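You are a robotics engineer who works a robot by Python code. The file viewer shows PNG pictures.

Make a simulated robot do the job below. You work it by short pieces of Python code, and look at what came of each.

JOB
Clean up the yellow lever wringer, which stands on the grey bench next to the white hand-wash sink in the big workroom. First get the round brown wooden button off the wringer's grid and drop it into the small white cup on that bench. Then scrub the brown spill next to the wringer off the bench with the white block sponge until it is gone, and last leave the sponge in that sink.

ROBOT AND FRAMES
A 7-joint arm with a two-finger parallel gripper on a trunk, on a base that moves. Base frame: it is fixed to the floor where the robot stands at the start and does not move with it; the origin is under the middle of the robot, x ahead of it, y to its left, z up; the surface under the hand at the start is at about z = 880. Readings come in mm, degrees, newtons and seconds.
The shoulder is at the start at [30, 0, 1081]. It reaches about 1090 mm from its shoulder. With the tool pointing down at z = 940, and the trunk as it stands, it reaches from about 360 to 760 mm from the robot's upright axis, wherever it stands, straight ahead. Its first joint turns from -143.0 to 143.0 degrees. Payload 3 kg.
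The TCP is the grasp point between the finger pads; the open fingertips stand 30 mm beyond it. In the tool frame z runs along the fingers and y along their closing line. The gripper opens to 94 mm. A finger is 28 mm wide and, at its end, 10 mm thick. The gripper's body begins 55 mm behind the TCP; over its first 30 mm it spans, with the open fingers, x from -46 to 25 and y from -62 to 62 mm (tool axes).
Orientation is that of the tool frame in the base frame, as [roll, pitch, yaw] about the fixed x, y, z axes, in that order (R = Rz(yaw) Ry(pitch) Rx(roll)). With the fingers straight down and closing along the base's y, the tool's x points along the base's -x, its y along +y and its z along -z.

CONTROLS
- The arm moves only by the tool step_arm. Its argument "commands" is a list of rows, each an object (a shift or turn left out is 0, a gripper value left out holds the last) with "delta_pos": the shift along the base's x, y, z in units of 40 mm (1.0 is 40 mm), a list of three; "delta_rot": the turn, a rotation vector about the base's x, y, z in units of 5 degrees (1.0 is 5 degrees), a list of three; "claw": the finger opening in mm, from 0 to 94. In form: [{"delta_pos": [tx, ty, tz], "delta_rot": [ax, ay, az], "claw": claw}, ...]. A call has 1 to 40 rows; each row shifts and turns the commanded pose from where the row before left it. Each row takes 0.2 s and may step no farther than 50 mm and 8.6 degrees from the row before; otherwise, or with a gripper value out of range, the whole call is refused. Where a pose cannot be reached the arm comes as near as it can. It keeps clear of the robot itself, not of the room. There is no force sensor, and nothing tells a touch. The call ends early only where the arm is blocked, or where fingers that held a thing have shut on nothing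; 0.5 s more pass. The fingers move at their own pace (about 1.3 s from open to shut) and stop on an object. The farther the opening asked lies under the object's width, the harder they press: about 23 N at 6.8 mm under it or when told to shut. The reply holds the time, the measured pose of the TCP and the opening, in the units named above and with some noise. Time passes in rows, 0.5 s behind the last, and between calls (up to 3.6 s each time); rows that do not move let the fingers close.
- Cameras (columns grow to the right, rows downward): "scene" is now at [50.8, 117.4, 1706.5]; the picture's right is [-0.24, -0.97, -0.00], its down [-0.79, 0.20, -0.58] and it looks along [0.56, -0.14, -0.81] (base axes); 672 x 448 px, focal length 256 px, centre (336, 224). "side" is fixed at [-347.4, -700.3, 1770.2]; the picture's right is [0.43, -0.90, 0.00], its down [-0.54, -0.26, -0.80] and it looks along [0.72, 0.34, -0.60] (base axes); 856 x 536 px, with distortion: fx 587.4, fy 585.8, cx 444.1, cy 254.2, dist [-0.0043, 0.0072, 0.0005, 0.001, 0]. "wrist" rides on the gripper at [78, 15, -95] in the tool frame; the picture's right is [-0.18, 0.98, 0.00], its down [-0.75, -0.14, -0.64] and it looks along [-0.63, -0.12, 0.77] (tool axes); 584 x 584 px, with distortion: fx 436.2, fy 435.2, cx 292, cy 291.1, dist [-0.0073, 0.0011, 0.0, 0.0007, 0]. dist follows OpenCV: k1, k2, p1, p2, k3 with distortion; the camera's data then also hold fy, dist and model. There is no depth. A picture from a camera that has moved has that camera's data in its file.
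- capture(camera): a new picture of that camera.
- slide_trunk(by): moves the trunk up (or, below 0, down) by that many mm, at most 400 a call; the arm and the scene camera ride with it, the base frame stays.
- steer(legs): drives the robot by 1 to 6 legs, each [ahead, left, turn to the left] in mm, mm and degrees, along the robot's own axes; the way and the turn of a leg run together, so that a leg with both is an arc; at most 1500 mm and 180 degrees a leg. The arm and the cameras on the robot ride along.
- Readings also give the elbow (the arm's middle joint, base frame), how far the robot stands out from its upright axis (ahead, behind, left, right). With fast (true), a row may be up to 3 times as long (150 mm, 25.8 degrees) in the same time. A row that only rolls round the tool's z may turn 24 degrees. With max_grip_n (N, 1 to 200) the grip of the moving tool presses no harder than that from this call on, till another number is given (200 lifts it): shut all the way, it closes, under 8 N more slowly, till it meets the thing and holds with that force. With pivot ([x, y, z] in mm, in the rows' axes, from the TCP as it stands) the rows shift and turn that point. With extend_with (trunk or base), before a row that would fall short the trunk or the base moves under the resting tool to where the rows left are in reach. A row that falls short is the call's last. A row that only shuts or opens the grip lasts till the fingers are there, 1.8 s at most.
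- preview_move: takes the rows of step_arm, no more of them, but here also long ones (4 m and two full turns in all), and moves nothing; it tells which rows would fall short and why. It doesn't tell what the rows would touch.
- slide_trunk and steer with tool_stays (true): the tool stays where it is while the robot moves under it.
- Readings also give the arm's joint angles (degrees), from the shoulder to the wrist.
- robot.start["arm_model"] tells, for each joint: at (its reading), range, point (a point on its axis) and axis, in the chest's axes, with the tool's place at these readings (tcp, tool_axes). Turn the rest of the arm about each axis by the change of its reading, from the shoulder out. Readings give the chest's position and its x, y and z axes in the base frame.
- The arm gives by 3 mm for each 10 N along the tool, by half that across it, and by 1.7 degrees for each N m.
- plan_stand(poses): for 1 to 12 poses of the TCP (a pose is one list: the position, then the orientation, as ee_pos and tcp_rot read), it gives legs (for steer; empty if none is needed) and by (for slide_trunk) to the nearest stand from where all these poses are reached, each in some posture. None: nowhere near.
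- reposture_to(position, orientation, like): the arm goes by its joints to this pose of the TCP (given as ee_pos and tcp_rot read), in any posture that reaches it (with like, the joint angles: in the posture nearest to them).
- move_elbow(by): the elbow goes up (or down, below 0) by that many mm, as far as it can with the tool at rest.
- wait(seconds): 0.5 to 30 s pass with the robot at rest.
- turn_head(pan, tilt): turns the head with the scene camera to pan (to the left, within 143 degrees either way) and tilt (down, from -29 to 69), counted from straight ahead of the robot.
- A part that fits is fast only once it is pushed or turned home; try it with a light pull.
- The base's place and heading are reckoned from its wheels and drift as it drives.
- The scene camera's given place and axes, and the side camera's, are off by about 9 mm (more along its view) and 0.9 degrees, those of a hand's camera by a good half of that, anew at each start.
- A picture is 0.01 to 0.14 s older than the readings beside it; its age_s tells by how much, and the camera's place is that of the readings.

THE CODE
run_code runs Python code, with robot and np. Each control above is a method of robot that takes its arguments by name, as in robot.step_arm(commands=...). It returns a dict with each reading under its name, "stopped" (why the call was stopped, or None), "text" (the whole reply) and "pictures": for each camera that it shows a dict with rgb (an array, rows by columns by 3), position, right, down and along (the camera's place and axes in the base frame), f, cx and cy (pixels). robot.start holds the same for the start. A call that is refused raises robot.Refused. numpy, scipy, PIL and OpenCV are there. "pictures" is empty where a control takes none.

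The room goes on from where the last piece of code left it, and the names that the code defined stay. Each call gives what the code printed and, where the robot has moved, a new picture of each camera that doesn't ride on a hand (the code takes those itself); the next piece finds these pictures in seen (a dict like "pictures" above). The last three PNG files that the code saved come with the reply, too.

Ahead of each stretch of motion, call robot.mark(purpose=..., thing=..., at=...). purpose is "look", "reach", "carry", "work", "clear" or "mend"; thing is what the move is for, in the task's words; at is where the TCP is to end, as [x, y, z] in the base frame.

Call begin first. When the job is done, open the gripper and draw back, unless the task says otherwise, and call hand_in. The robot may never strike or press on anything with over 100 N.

Request:
begin()

```text
The code runs in /workdir/runs/start0.
t: 0.0
ee_pos: [410.0, -382.4, 1203.3]
tcp_rot: [179.9, -0.1, -180.0]
finger_gap: 93.9
joint angles: [32.8, 10.5, 10.2, 17.8, -17.8, 25.4, -39.4]
elbow: [246.7, -250.3, 1533.2]
trunk travel left (down, up): [-173.0, 217.0]
robot x, y, heading: [-2.1, 1.2, -0.2]
stands out: [480.0, 265.0, 235.0, 451.0]
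chest position: [1.1, -3.3, 1165.6]
chest axes: [[1.0, 0.0, -0.0017], [0.0, 1.0, 0.0018], [0.0017, -0.0018, 1.0]]
head pan, tilt: [-14.1, 54.3]
at 0 s; pictures: scene, side
```

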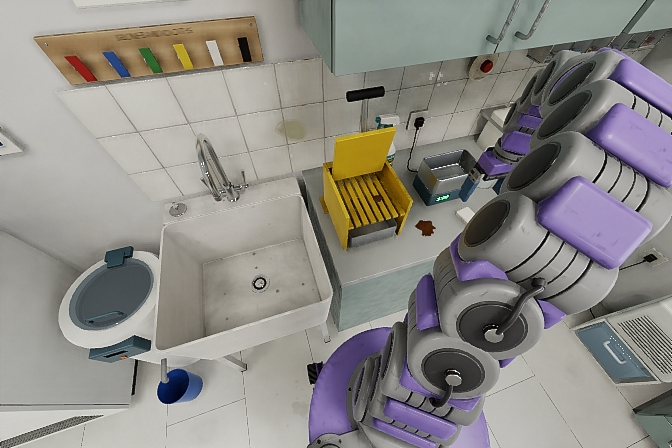

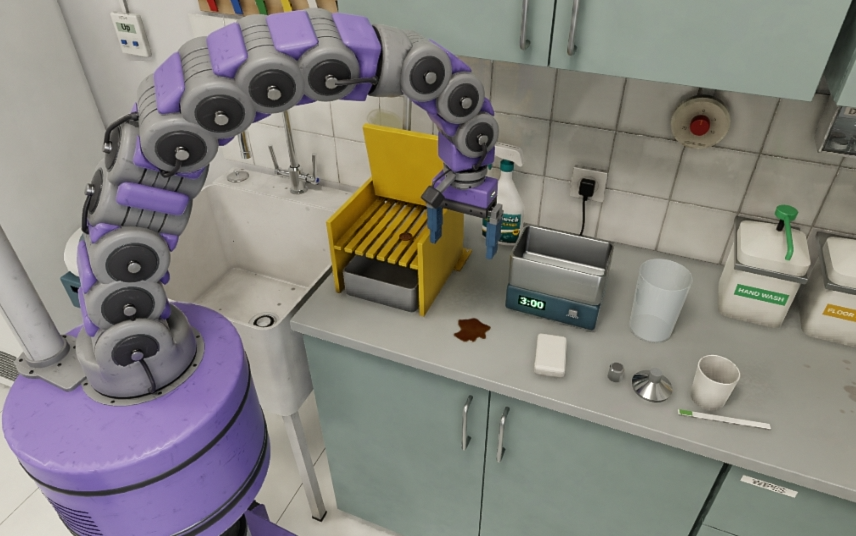

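```python
from PIL import Image
import cv2
print(robot.start.keys())
print(robot.start['arm_model'])
P={}
for c in ['scene','side','wrist']:
    r=robot.capture(camera=c)
    P[c]=r['pictures'][c]
    print(c,{k:v for k,v in P[c].items() if k!='rgb'})
print(r['text'])
def crop(p,box,s,name):
    im=Image.fromarray(np.asarray(p['rgb'],dtype=np.uint8)).crop(box)
    im=im.resize((int(im.width*s),int(im.height*s)),Image.BICUBIC); im.save(name)
crop(P['scene'],(290,80,530,300),5,'a.png')
crop(P['side'],(300,110,620,390),4,'b.png')
crop(P['wrist'],(0,0,584,584),2,'c.png')
```

```text
dict_keys(['stopped', 'text', 't', 'ee_pos', 'tcp_rot', 'finger_gap', 'joint angles', 'elbow', 'trunk travel left (down, up)', 'robot x, y, heading', 'stands out', 'chest position', 'chest axes', 'head pan, tilt', 'pictures', 'arm_model'])
{'at': [32.75, 10.52, 10.18, 17.79, -17.77, 25.41, -39.39], 'range': [[-141.0, 141.0], [-24.0, 37.0], [-36.0, 36.0], [-17.0, 37.0], [-164.0, 164.0], [-39.0, 39.0], [-172.0, 172.0]], 'point': [[28.1, 1.9, -84.1], [58.8, -17.7, 131.7], [111.6, -65.9, 247.1], [245.4, -246.7, 370.5], [296.6, -288.8, 354.5], [406.1, -378.7, 235.9], [406.2, -378.9, 175.9]], 'axis': [[0.0017, -0.0018, -1.0], [1.623, 2.5231, -0.0017], [1.4351, -0.9238, -1.0426], [2.6393, 2.7621, 1.1854], [0.7511, -0.617, -0.2347], [1.904, 2.3183, -0.0012], [0.0022, -0.0024, -1.0]], 'slides': [False, False, False, False, False, False, False], 'tcp': [406.5, -379.2, 40.9], 'tool_axes': [[-1.0, 0.0002, -0.0022], [0.0002, 1.0, -0.0024], [0.0022, -0.0024, -1.0]]}
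scene {'position': array([  50.8,  117.4, 1706.5]), 'right': array([-0.244 , -0.9698, -0.0013]), 'down': array([-0.7886,  0.1991, -0.5818]), 'along': array([ 0.5644, -0.1409, -0.8134]), 'f': 256.0, 'cx': 336.0, 'cy': 224.0, 'age_s': 0.045}
side {'position': array([-347.4, -700.3, 1770.2]), 'right': array([ 0.4266, -0.9044,  0.    ]), 'down': array([-0.5446, -0.2569, -0.7984]), 'along': array([ 0.7221,  0.3406, -0.6022]), 'f': 587.4, 'cx': 444.1, 'cy': 254.2, 'fy': 585.8, 'dist': array([-0.0043,  0.0072,  0.0005,  0.001 ,  0.    ]), 'model': 'radial', 'age_s': 0.106}
wrist {'position': array([ 333.9, -369.1, 1299.8]), 'right': array([0.1852, 0.9827, 0.0034]), 'down': array([ 0.7546, -0.1444,  0.6401]), 'along': array([ 0.6295, -0.1159, -0.7682]), 'f': 436.2, 'cx': 292.0, 'cy': 291.1, 'fy': 435.2, 'dist': array([-0.0073,  0.0011,  0.    ,  0.0007,  0.    ]), 'model': 'radial', 'age_s': 0.022}
taken
at 4 s; pictures: a.png, b.png, c.png
```

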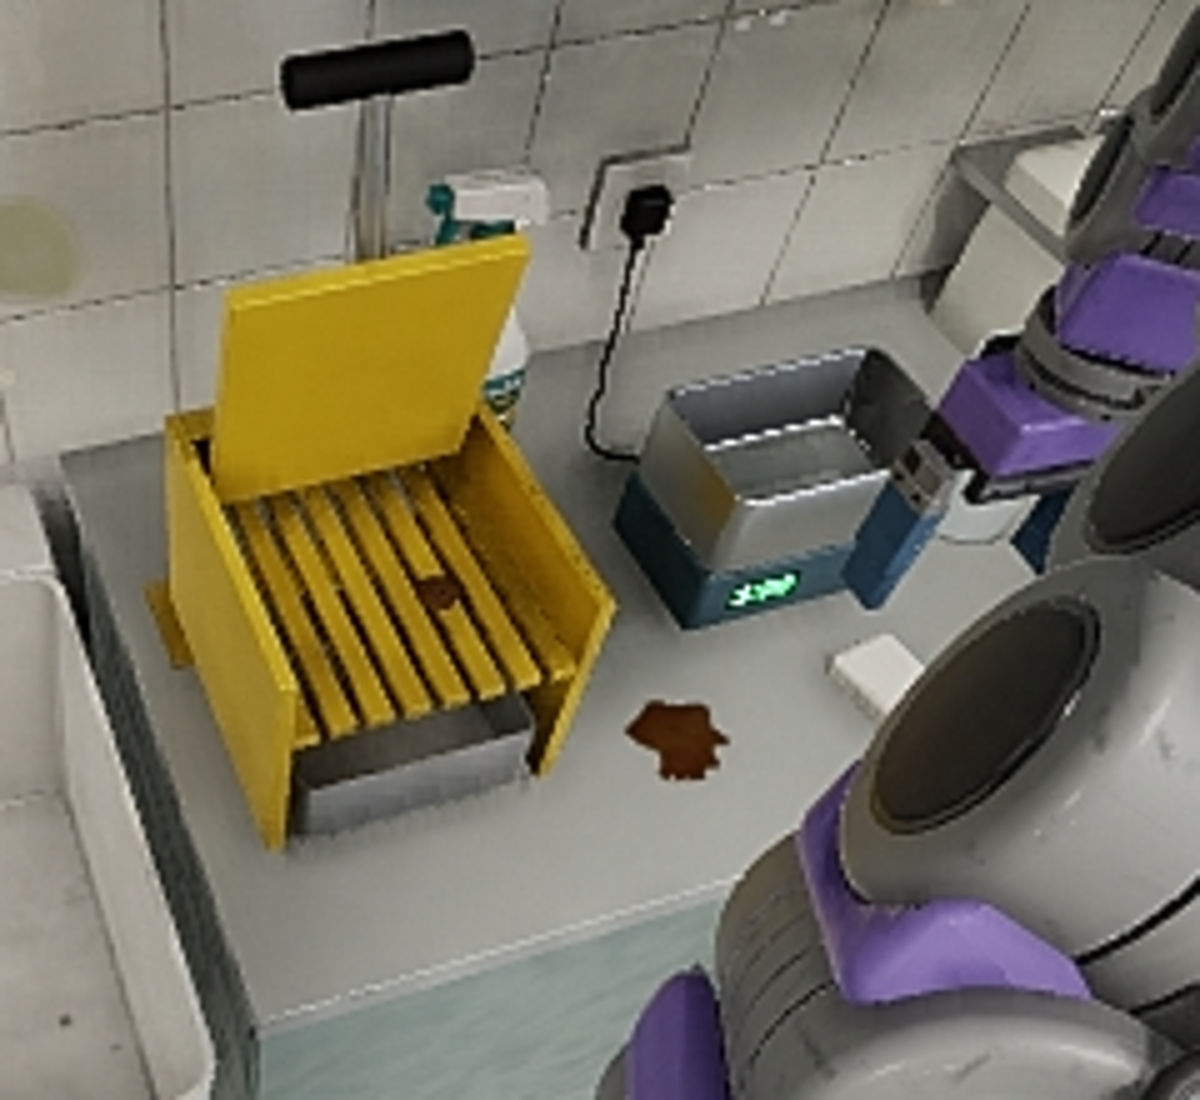

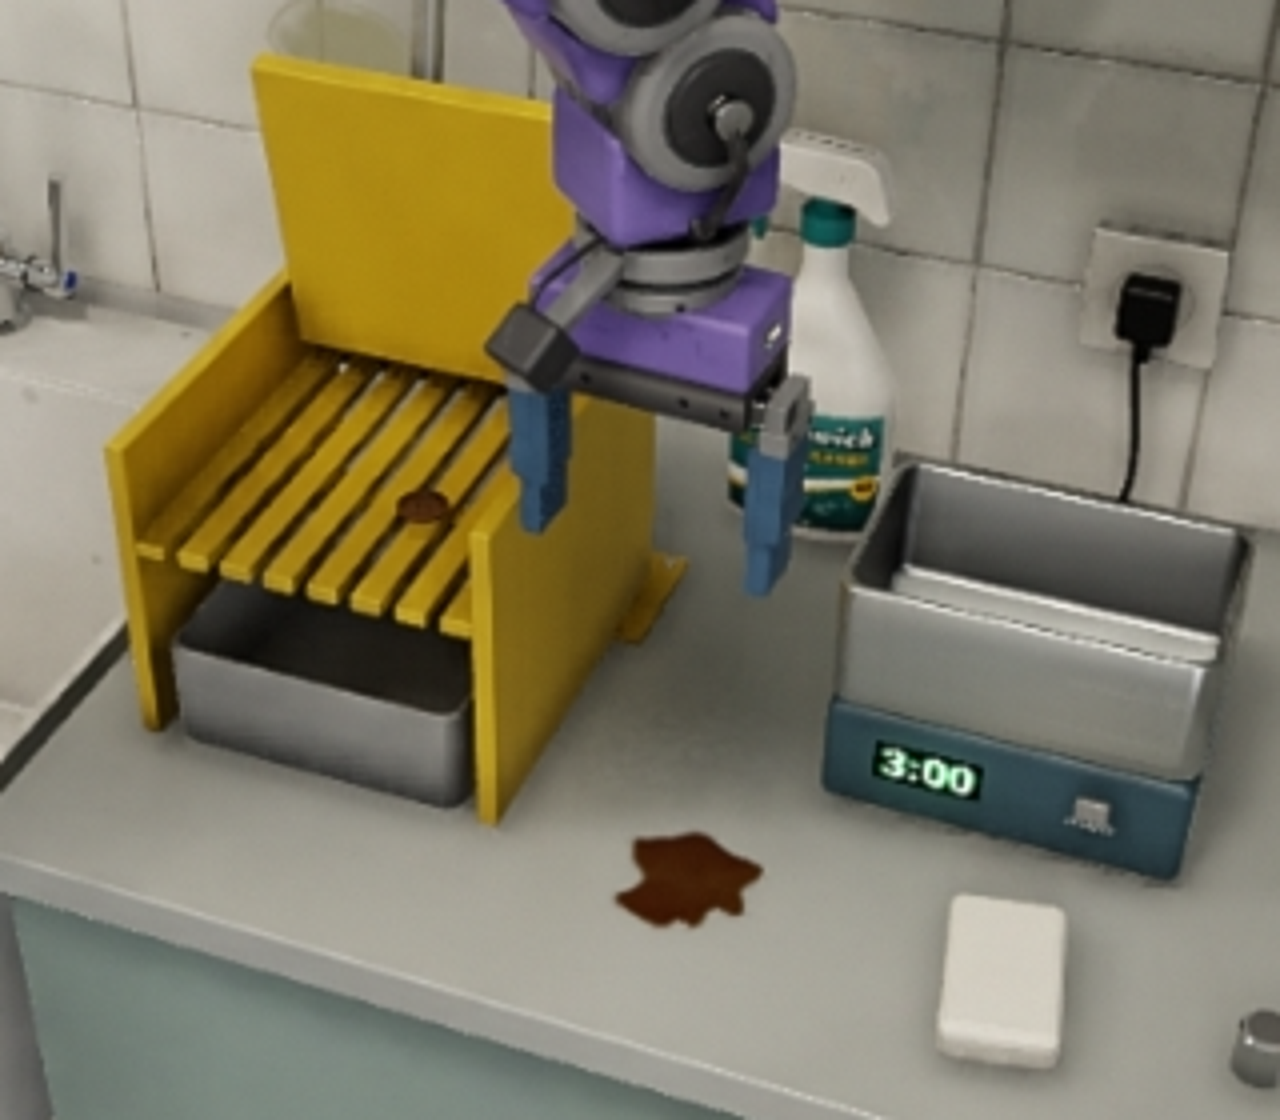

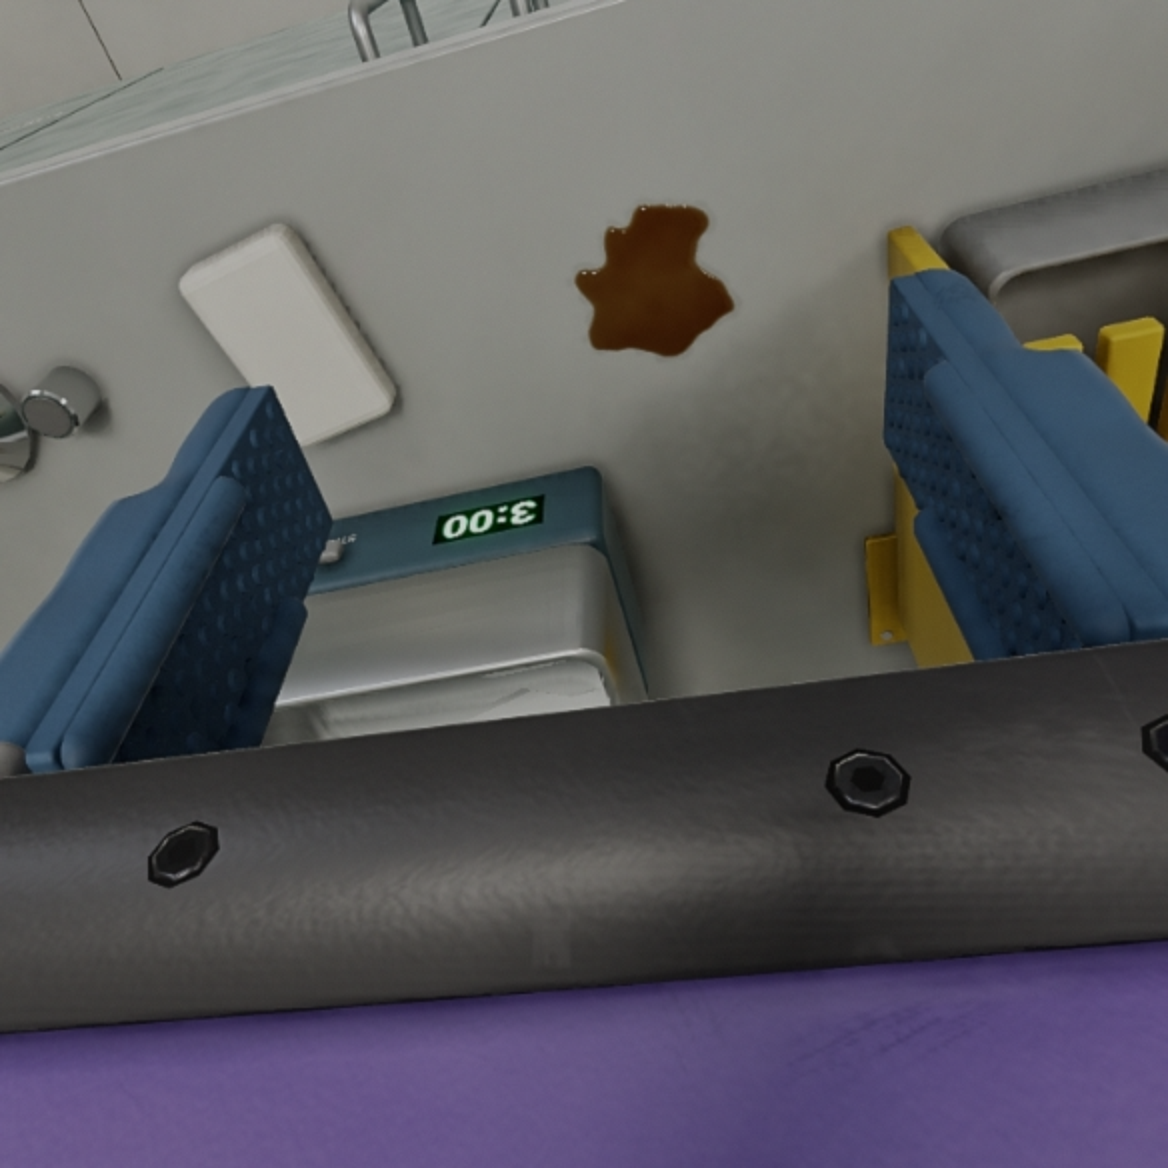

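```python
from scipy.spatial.transform import Rotation as Rot
np.set_printoptions(precision=1,suppress=True)
def ray(p,u,v):
    fx=p['f'];fy=p.get('fy',fx)
    if 'dist' in p:
        K=np.array([[fx,0,p['cx']],[0,fy,p['cy']],[0,0,1.]])
        x,y=cv2.undistortPoints(np.array([[[u,v]]],float),K,np.array(p['dist'],float))[0,0]
    else: x,y=(u-p['cx'])/fx,(v-p['cy'])/fy
    d=np.array(p['along'])+x*np.array(p['right'])+y*np.array(p['down'])
    return np.array(p['position'],float),d/np.linalg.norm(d)
def onz(p,u,v,z):
    o,d=ray(p,u,v);return o+d*(z-o[2])/d[2]
def tri(*obs):
    A=np.zeros((3,3));b=np.zeros(3);R=[]
    for p,u,v in obs:
        o,d=ray(p,u,v);M=np.eye(3)-np.outer(d,d);A+=M;b+=M@o;R.append((o,M))
    x=np.linalg.solve(A,b);return x,np.array([np.linalg.norm(M@(x-o)) for o,M in R])
def proj(p,X):
    d=np.array(X,float)-p['position'];z=d@p['along'];x=d@p['right']/z;y=d@p['down']/z
    if 'dist' in p:
        k1,k2,p1,p2,k3=p['dist'];r=x*x+y*y;s=1+k1*r+k2*r*r+k3*r**3
        x,y=x*s+2*p1*x*y+p2*(r+2*x*x),y*s+p1*(r+2*y*y)+2*p2*x*y
    return np.array([p['cx']+p['f']*x,p['cy']+p.get('fy',p['f'])*y])
S,D,W=P['scene'],P['side'],P['wrist']
sc=lambda u,v:(S,290+u/5-.5,80+v/5-.5)
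sd=lambda u,v:(D,300+u/4-.5,110+v/4-.5)
wr=lambda u,v:(W,u/2-.5,v/2-.5)
print('button',tri(sc(438,593),sd(423,506)))
print('spill',tri(sc(678,738),sd(688,879),wr(652,285)),tri(sc(678,738),sd(688,879)))
for o in [sc(678,738),sd(688,879),wr(652,285)]: print(onz(*o,880))
print('wr front right bottom',tri(sc(543,775),sd(490,825),wr(902,228)))
print('wr front right top',tri(sc(612,603),sd(482,535)))
print('wr front left top',tri(sc(288,688),sd(116,445)))
print('wr front left bot',tri(sc(276,850),sd(155,730)))
print('plate top left',tri(sc(228,295),sd(256,65)))
print('plate bottom left',tri(sc(220,502),sd(303,342)))
print('sponge far left',tri(sc(835,657),sd(953,897),wr(393,408)))
print('sponge far right',tri(sc(888,634),sd(1066,908)))
print('bench corner',tri(sc(259,1030),(D,291,322)))
print('cup top',onz(D,718,368,960),'cup bottom',onz(D,708,398,880))
crop(P['side'],(500,220,800,460),4,'a.png')
crop(P['scene'],(130,110,360,380),4,'b.png')
crop(P['side'],(380,215,430,260),20,'c.png')
```

```text
button (array([ 591.6, -166.6, 1018.3]), array([8.8, 8.8]))
spill (array([ 510.7, -362.8,  875.5]), array([13.8,  3.2, 10.9])) (array([ 520.6, -362. ,  871.2]), array([7.7, 7.7]))
[ 523.9 -361.9  880. ]
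[ 502.1 -364.8  880. ]
[ 497.6 -365.3  880. ]
wr front right bottom (array([ 503.9, -244.9,  876.5]), array([13.5,  4.5,  9.5]))
wr front right top (array([ 509.3, -247.4, 1077.1]), array([8.7, 8.7]))
wr front left top (array([ 500.8,  -29.6, 1072.2]), array([6.1, 6.1]))
wr front left bot (array([503. , -27.9, 868.1]), array([6.8, 6.8]))
plate top left (array([ 665. ,  -33.3, 1232.1]), array([12.6, 12.6]))
plate bottom left (array([ 691.9,  -32.8, 1039.2]), array([12.1, 12.1]))
sponge far left (array([ 538. , -503. ,  899.8]), array([14.2,  6. ,  9. ]))
sponge far right (array([ 559.9, -558.4,  896.7]), array([7., 7.]))
bench corner (array([376.7,  18.1, 857.2]), array([3.7, 3.7]))
cup top [ 524.9 -840.   960. ] cup bottom [ 522.7 -843.4  880. ]
at 4 s; pictures: a.png, b.png, c.png
```

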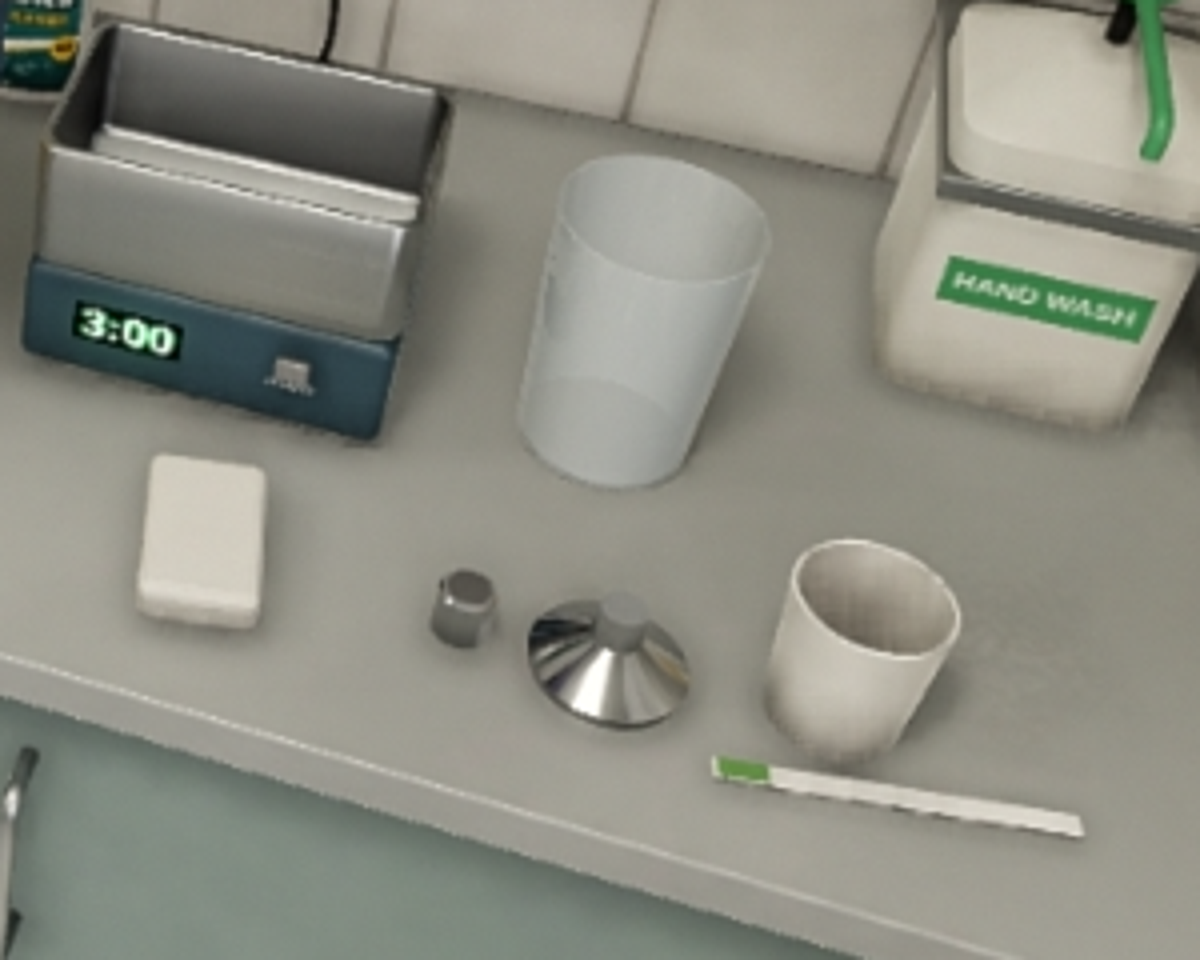

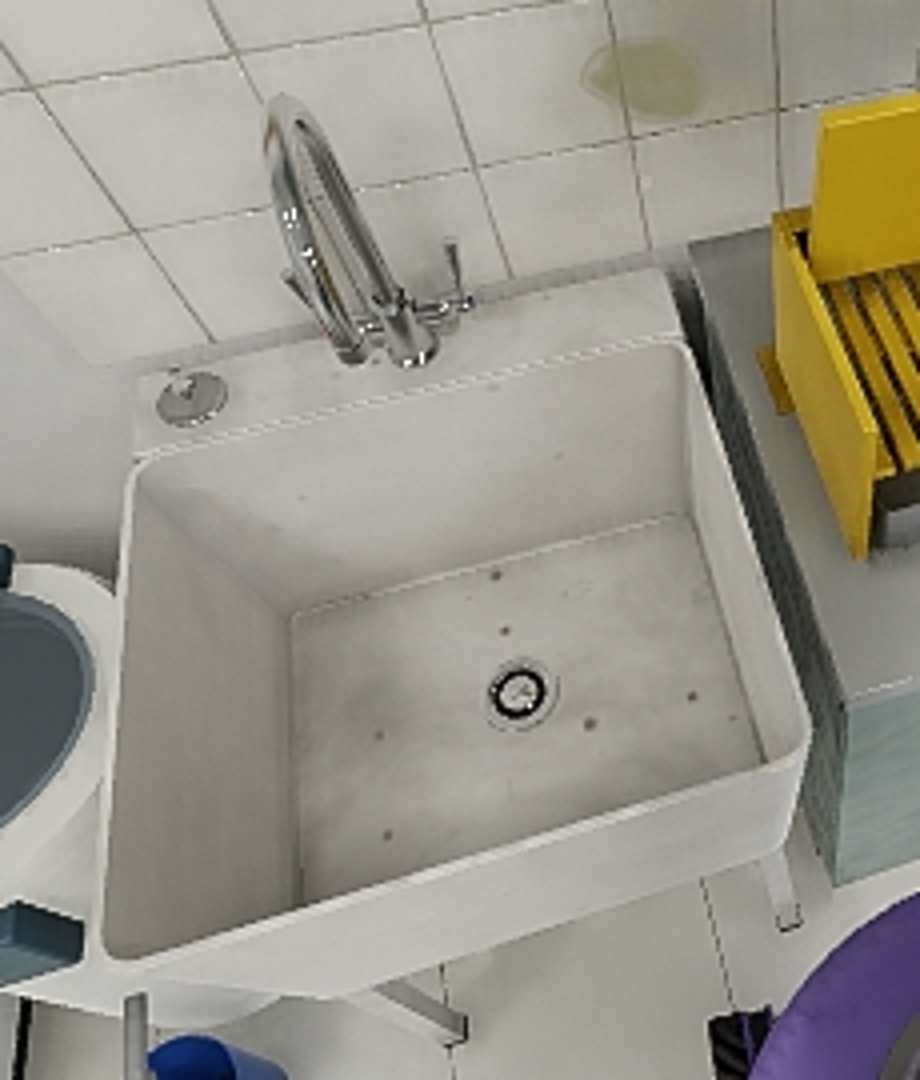

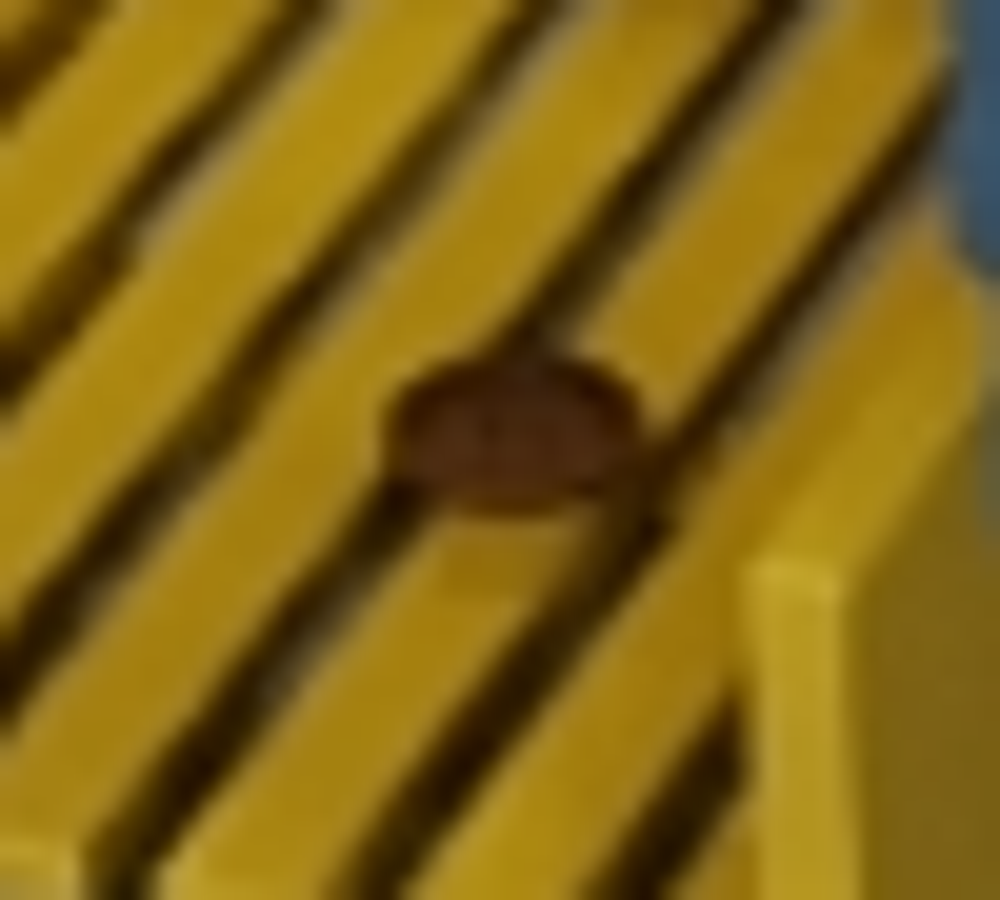

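```python
crop(P['scene'],(290,0,672,140),3.5,'a.png')
crop(P['side'],(300,0,856,200),2.5,'b.png')
crop(P['side'],(410,150,520,270),10,'c.png')
def rows_to(p0,R0,p1,R1,n,claw=None):
    dp=(np.array(p1)-p0)/n/40
    dr=np.degrees((R1*R0.inv()).as_rotvec())/n/5
    r={'delta_pos':dp.tolist(),'delta_rot':dr.tolist()}
    if claw is not None:r['claw']=claw
    return [dict(r) for _ in range(n)]
E=lambda r,p,y:Rot.from_euler('xyz',[r,p,y],degrees=True)
R0=E(180,0,180)
p0=np.array(robot.start['ee_pos'])
print(robot.preview_move(commands=rows_to(p0,R0,[580,-167,1130],R0,1)+rows_to(np.array([580,-167,1130]),R0,[580,-167,1050],R0,1))['text'])
print(robot.preview_move(commands=rows_to(p0,R0,[525,-840,1010],R0,1))['text'])
print(robot.plan_stand(poses=[[580,-167,1050,180,0,180],[525,-840,1000,180,0,180],[500,-365,915,180,0,180],[500,-540,915,180,0,180]]))
print(robot.plan_stand(poses=[[500,250,750,180,0,180],[500,-365,915,180,0,180],[500,-540,915,180,0,180]]))
```

```text
every row is in reach
would fall short: row 1 (row 1: joint 6 at its end (1 is at the shoulder); short by 294.0 mm and 0.0 degrees; no clear posture reaches the last pose from here; it does with the base 0.0 mm ahead and -300.0 to the left; with extend_with the robot looks for a place from which the rows are in reach)
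{'stopped': None, 'text': 'legs: [[75.0, -300.0, 0.0]]\nby: 0.0', 'legs': [[75.0, -300.0, 0.0]], 'by': 0.0, 'pictures': {}}
{'stopped': None, 'text': 'legs: []\nby: 0.0', 'legs': [], 'by': 0.0, 'pictures': {}}
at 8 s; pictures: scene, side, a.png, b.png, c.png
```

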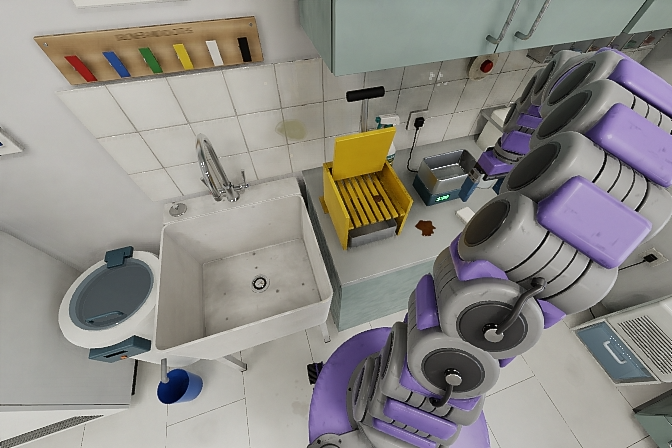

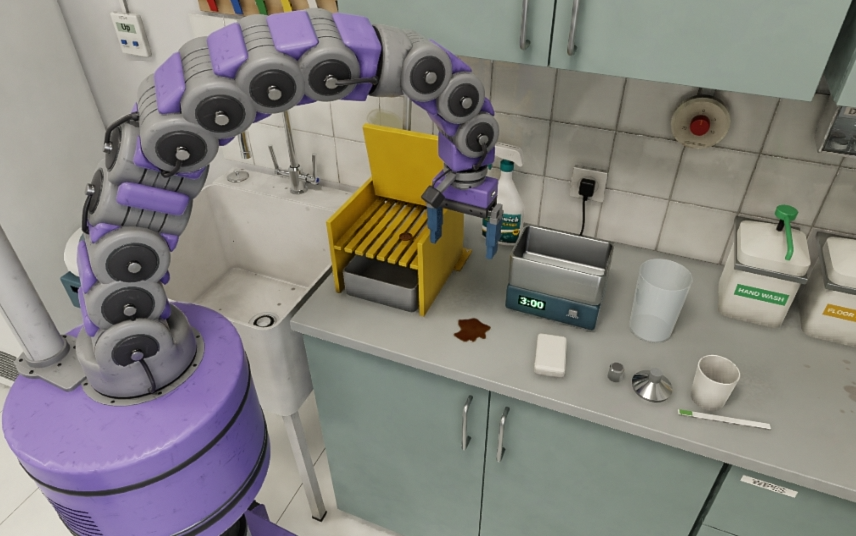

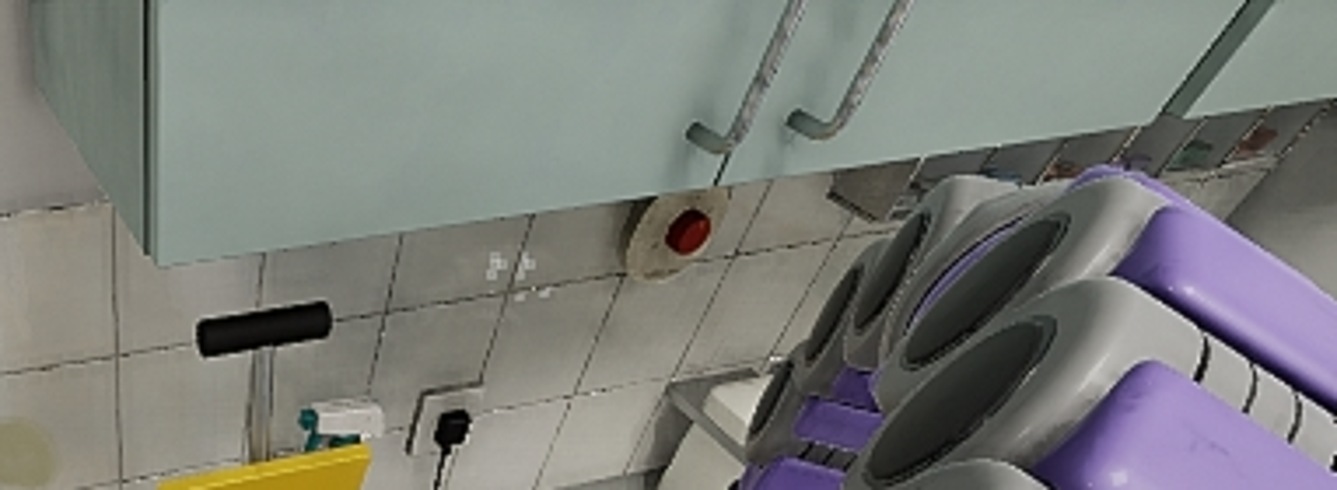

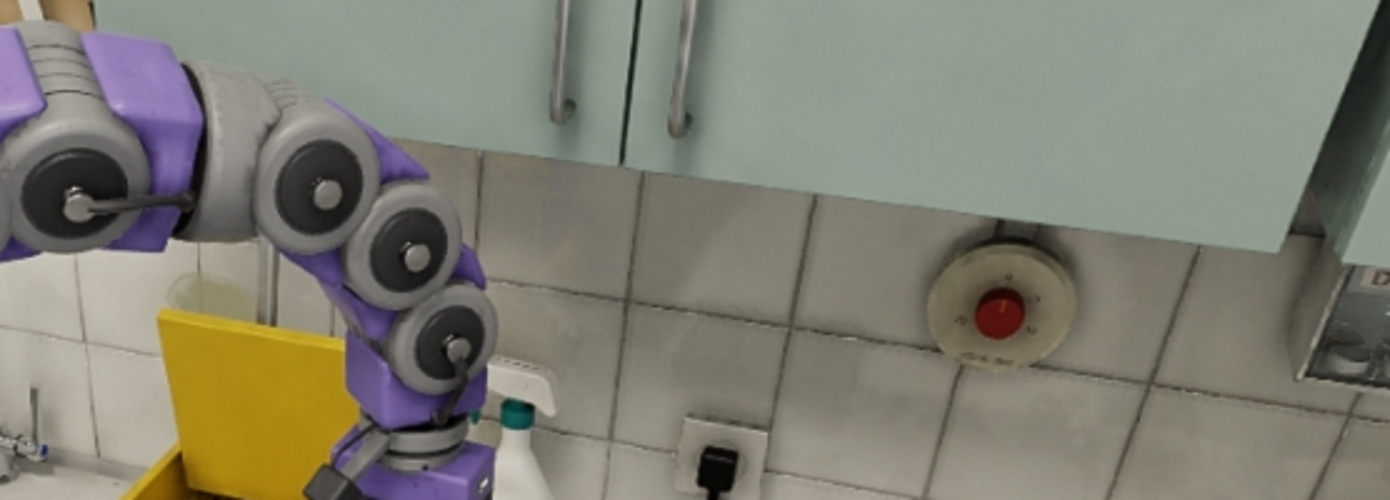

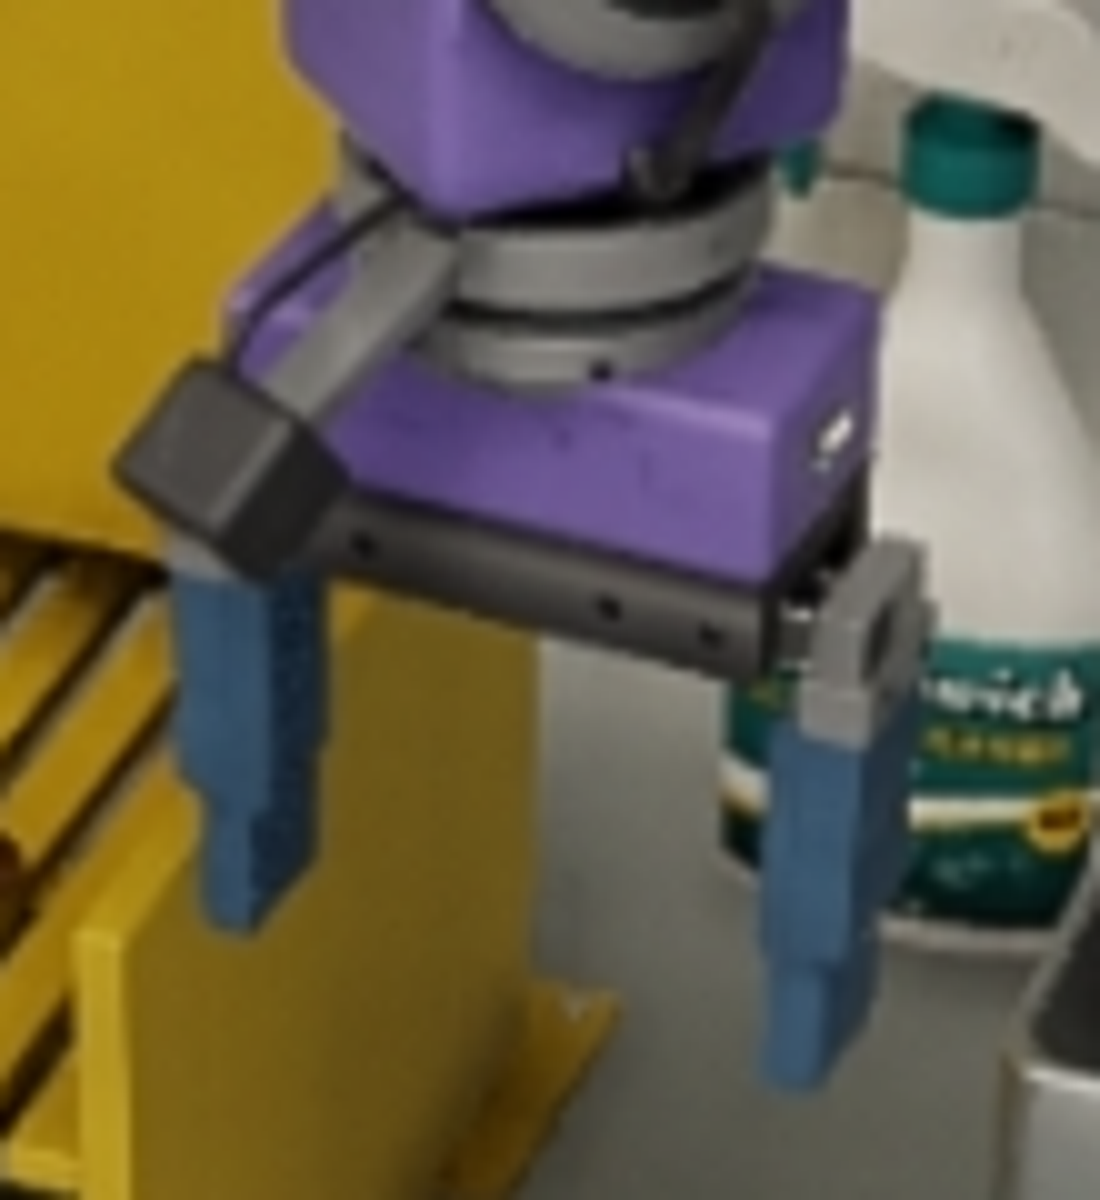

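```python
s2=lambda u,v:(S,290+u/3.5-.5,v/3.5-.5)
d2=lambda u,v:(D,300+u/2.5-.5,v/2.5-.5)
d3=lambda u,v:(D,410+u/10-.5,150+v/10-.5)
print('door gap bottom',tri(s2(716,187),d2(622,165)))
print('handle',tri(s2(722,148),d2(560,120)))
print('cab right bottom',tri(s2(1160,117),d2(1280,252)))
print('red',tri(s2(690,232),d2(998,315)))
print('plug',tri(s2(452,428),d2(718,465)))
tcp=np.array(robot.start['ee_pos']);Rt=E(*robot.start['tcp_rot'])
for y in (47,-47):
  for x in (14,-14):
    X=tcp+Rt.apply([x,y,30])
    print(x,y,'wrist',(proj(W,X)+.5)*2,'side',(proj(D,X)+.5-[410,150])*10,'scene',(proj(S,X)+.5-[290,80])*5)
print(Rt.inv().apply(W['position']-tcp))
```

```text
door gap bottom (array([ 642.9, -434.2, 1428.9]), array([9., 9.]))
handle (array([ 612. , -396.9, 1464.8]), array([10.2, 10.2]))
cab right bottom (array([ 664.8, -840.7, 1430.2]), array([10.3, 10.3]))
red (array([ 931. , -694.8, 1252.2]), array([12.4, 12.4]))
plug (array([ 948.2, -482.6, 1041.6]), array([10.7, 10.7]))
14 47 wrist [876.6 327. ] side [271.5 920.1] scene [890. 626.]
-14 47 wrist [872.5 479.5] side [340.3 837. ] scene [862.9 588.3]
14 -47 wrist [292.4 428.6] side [ 774.3 1059.9] scene [1042.9  594.1]
-14 -47 wrist [352.4 559.5] side [835.3 971.3] scene [1013.   557.8]
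[ 76.3  13.5 -96.3]
at 8 s; pictures: none, as the robot has not moved
```

```python
def cap(c,n=4):
    ps=[robot.capture(camera=c)['pictures'][c] for _ in range(n)]
    p=dict(ps[-1]);p['rgb']=np.mean([np.asarray(q['rgb'],float) for q in ps],0).round().astype(np.uint8)
    p['spread']=np.std([q['position'] for q in ps],0)
    for k in ['position','right','down','along']:p[k]=np.mean([q[k] for q in ps],0)
    return p
W0=cap('wrist');S0=cap('scene');D0=cap('side')
print(W0['position'],W0['spread'],S0['position'],S0['spread'])
r=robot.capture(camera='wrist');print({k:v for k,v in r.items() if k!='pictures'})
def cropg(p,box,s,name,g=0.7):
    a=(255*(np.asarray(p['rgb'])/255.)**g).astype(np.uint8)
    crop({'rgb':a},box,s,name)
cropg(W0,(70,100,220,290),6,'a.png')
cropg(W0,(420,100,584,290),6,'b.png')
```

```text
[ 333.9 -369.1 1299.8] [0.  0.  0.1] [  50.8  117.4 1706.5] [0. 0. 0.]
{'stopped': None, 'text': 'taken', 'taken': ''}
at 12 s; pictures: a.png, b.png
```

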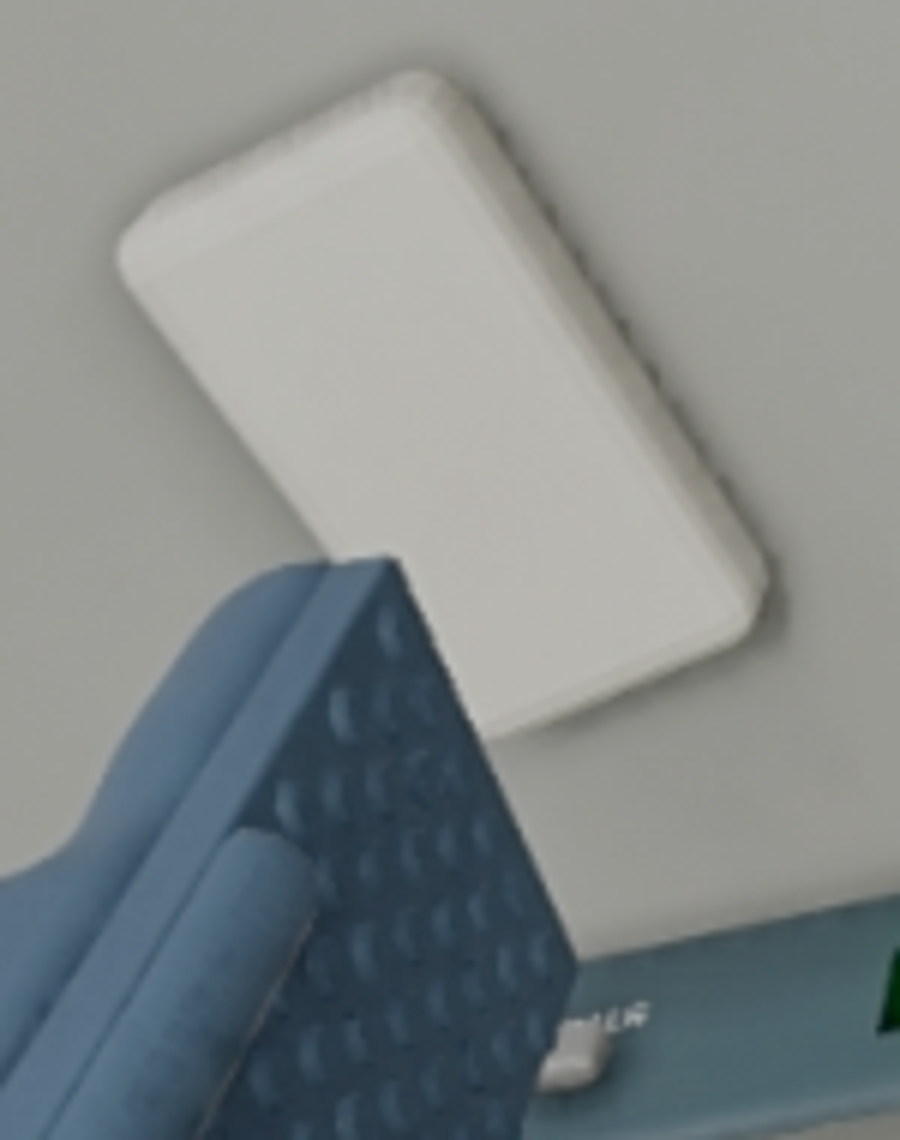

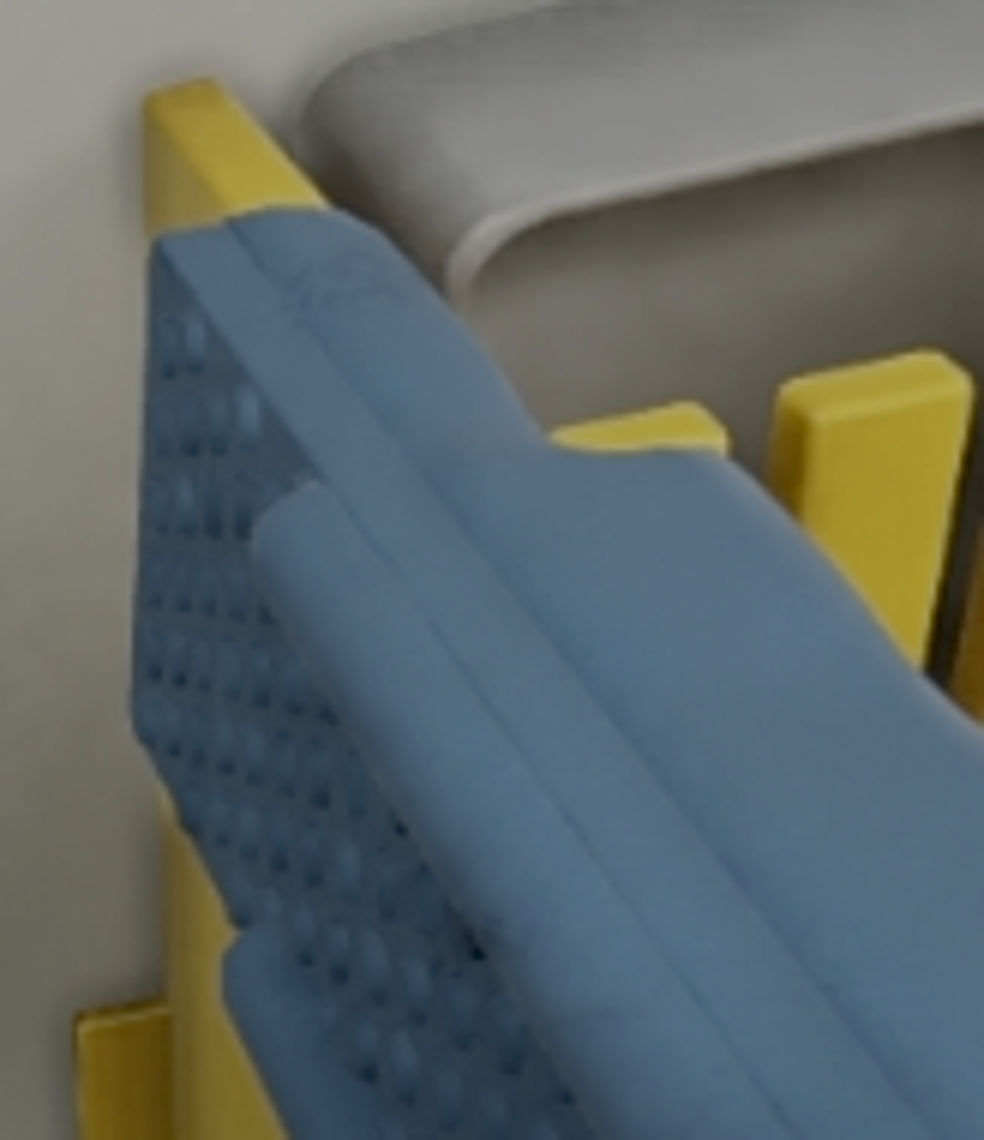

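```python
from scipy.optimize import least_squares
tipobs=[((14,-47,30),(70+395/6-.5,100+556/6-.5)),((-14,-47,30),(70+578/6-.5,100+963/6-.5)),((14,47,30),(420+153/6-.5,100+238/6-.5)),((-14,47,30),(420+133/6-.5,100+730/6-.5))]
def corr(p,x):
    M=np.array([p['right'],p['down'],p['along']]).T
    q=dict(p);q['position']=p['position']+M@x[:3];M2=M@Rot.from_rotvec(np.radians(x[3:6])).as_matrix()
    q['right'],q['down'],q['along']=M2.T;return q
def f(x):
    q=corr(W0,x)
    return np.r_[np.concatenate([(proj(q,tcp+Rt.apply(a))-b)/1.0 for a,b in tipobs]),x[:3]/5,x[3:]/.5]
s=least_squares(f,np.zeros(6));print(s.x,s.fun)
state={'p':tcp.copy(),'R':E(180,0,180)}
def go(p,R=None,claw=None,step=35,n=None,ease=True,**kw):
    R=state['R'] if R is None else R
    p=np.array(p,float)
    if n is None:n=max(1,int(np.ceil(np.linalg.norm(p-state['p'])/step)),int(np.ceil(np.degrees((R*state['R'].inv()).magnitude())/7)))
    rows=rows_to(state['p'],state['R'],p,R,n,claw)
    r=robot.step_arm(commands=rows,**kw)
    state['p']=p;state['R']=R;state['r']=r
    print(r['text'])
    return r
Wc=corr(W0,s.x)
for t in [(480,-230,1170),(520,-190,1150),(570,-168,1120)]:
    q=dict(Wc);q['position']=Wc['position']+np.array(t)-tcp
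    print(t,proj(q,[580,-167,1022]),proj(q,[500,-365,880]),proj(q,[500,-245,880]))
```

```text
[ 0.6  4.   7.5 -0.5  0.2 -0.6] [-0.4 -1.4  1.3  2.  -0.1 -0.7 -0.8  0.5  0.1  0.8  1.5 -1.   0.3 -1.1]
(480, -230, 1170) [413.6 235.2] [138.2  98.5] [278.3  71. ]
(520, -190, 1150) [350.  206.6] [60.4 62.3] [212.7  29.9]
(570, -168, 1120) [297.9 150.8] [-30.   -3.7] [147.  -46.1]
at 12 s; pictures: none, as the robot has not moved
```

```python
robot.mark(purpose='reach',thing='round brown wooden button',at=[580,-167,1052])
r1=go([490,-260,1165],E(180,0,225),claw=60)
W1=cap('wrist');S1=cap('scene');D1=cap('side')
crop(W1,(0,0,584,584),2,'a.png')
crop(D1,(300,60,620,340),4,'b.png')
```

```text
t: 14.4
ee_pos: [489.7, -261.1, 1164.7]
tcp_rot: [-179.9, -0.1, -135.1]
finger_gap: 59.9
joint angles: [18.7, 10.5, 10.0, 20.0, -18.5, 22.5, -67.1]
elbow: [306.5, -181.4, 1519.1]
joints allow a turn about the tool's z of: [260.0, -110.0]
trunk travel left (down, up): [-173.0, 217.0]
robot x, y, heading: [-2.0, 1.2, -0.2]
stands out: [556.0, 265.0, 235.0, 327.0]
chest position: [3.2, -0.7, 1164.2]
chest axes: [[1.0, -0.0001, -0.0019], [0.0001, 1.0, 0.001], [0.0019, -0.001, 1.0]]
head pan, tilt: [-14.1, 54.3]
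at 15 s; pictures: scene, side, a.png, b.png
```

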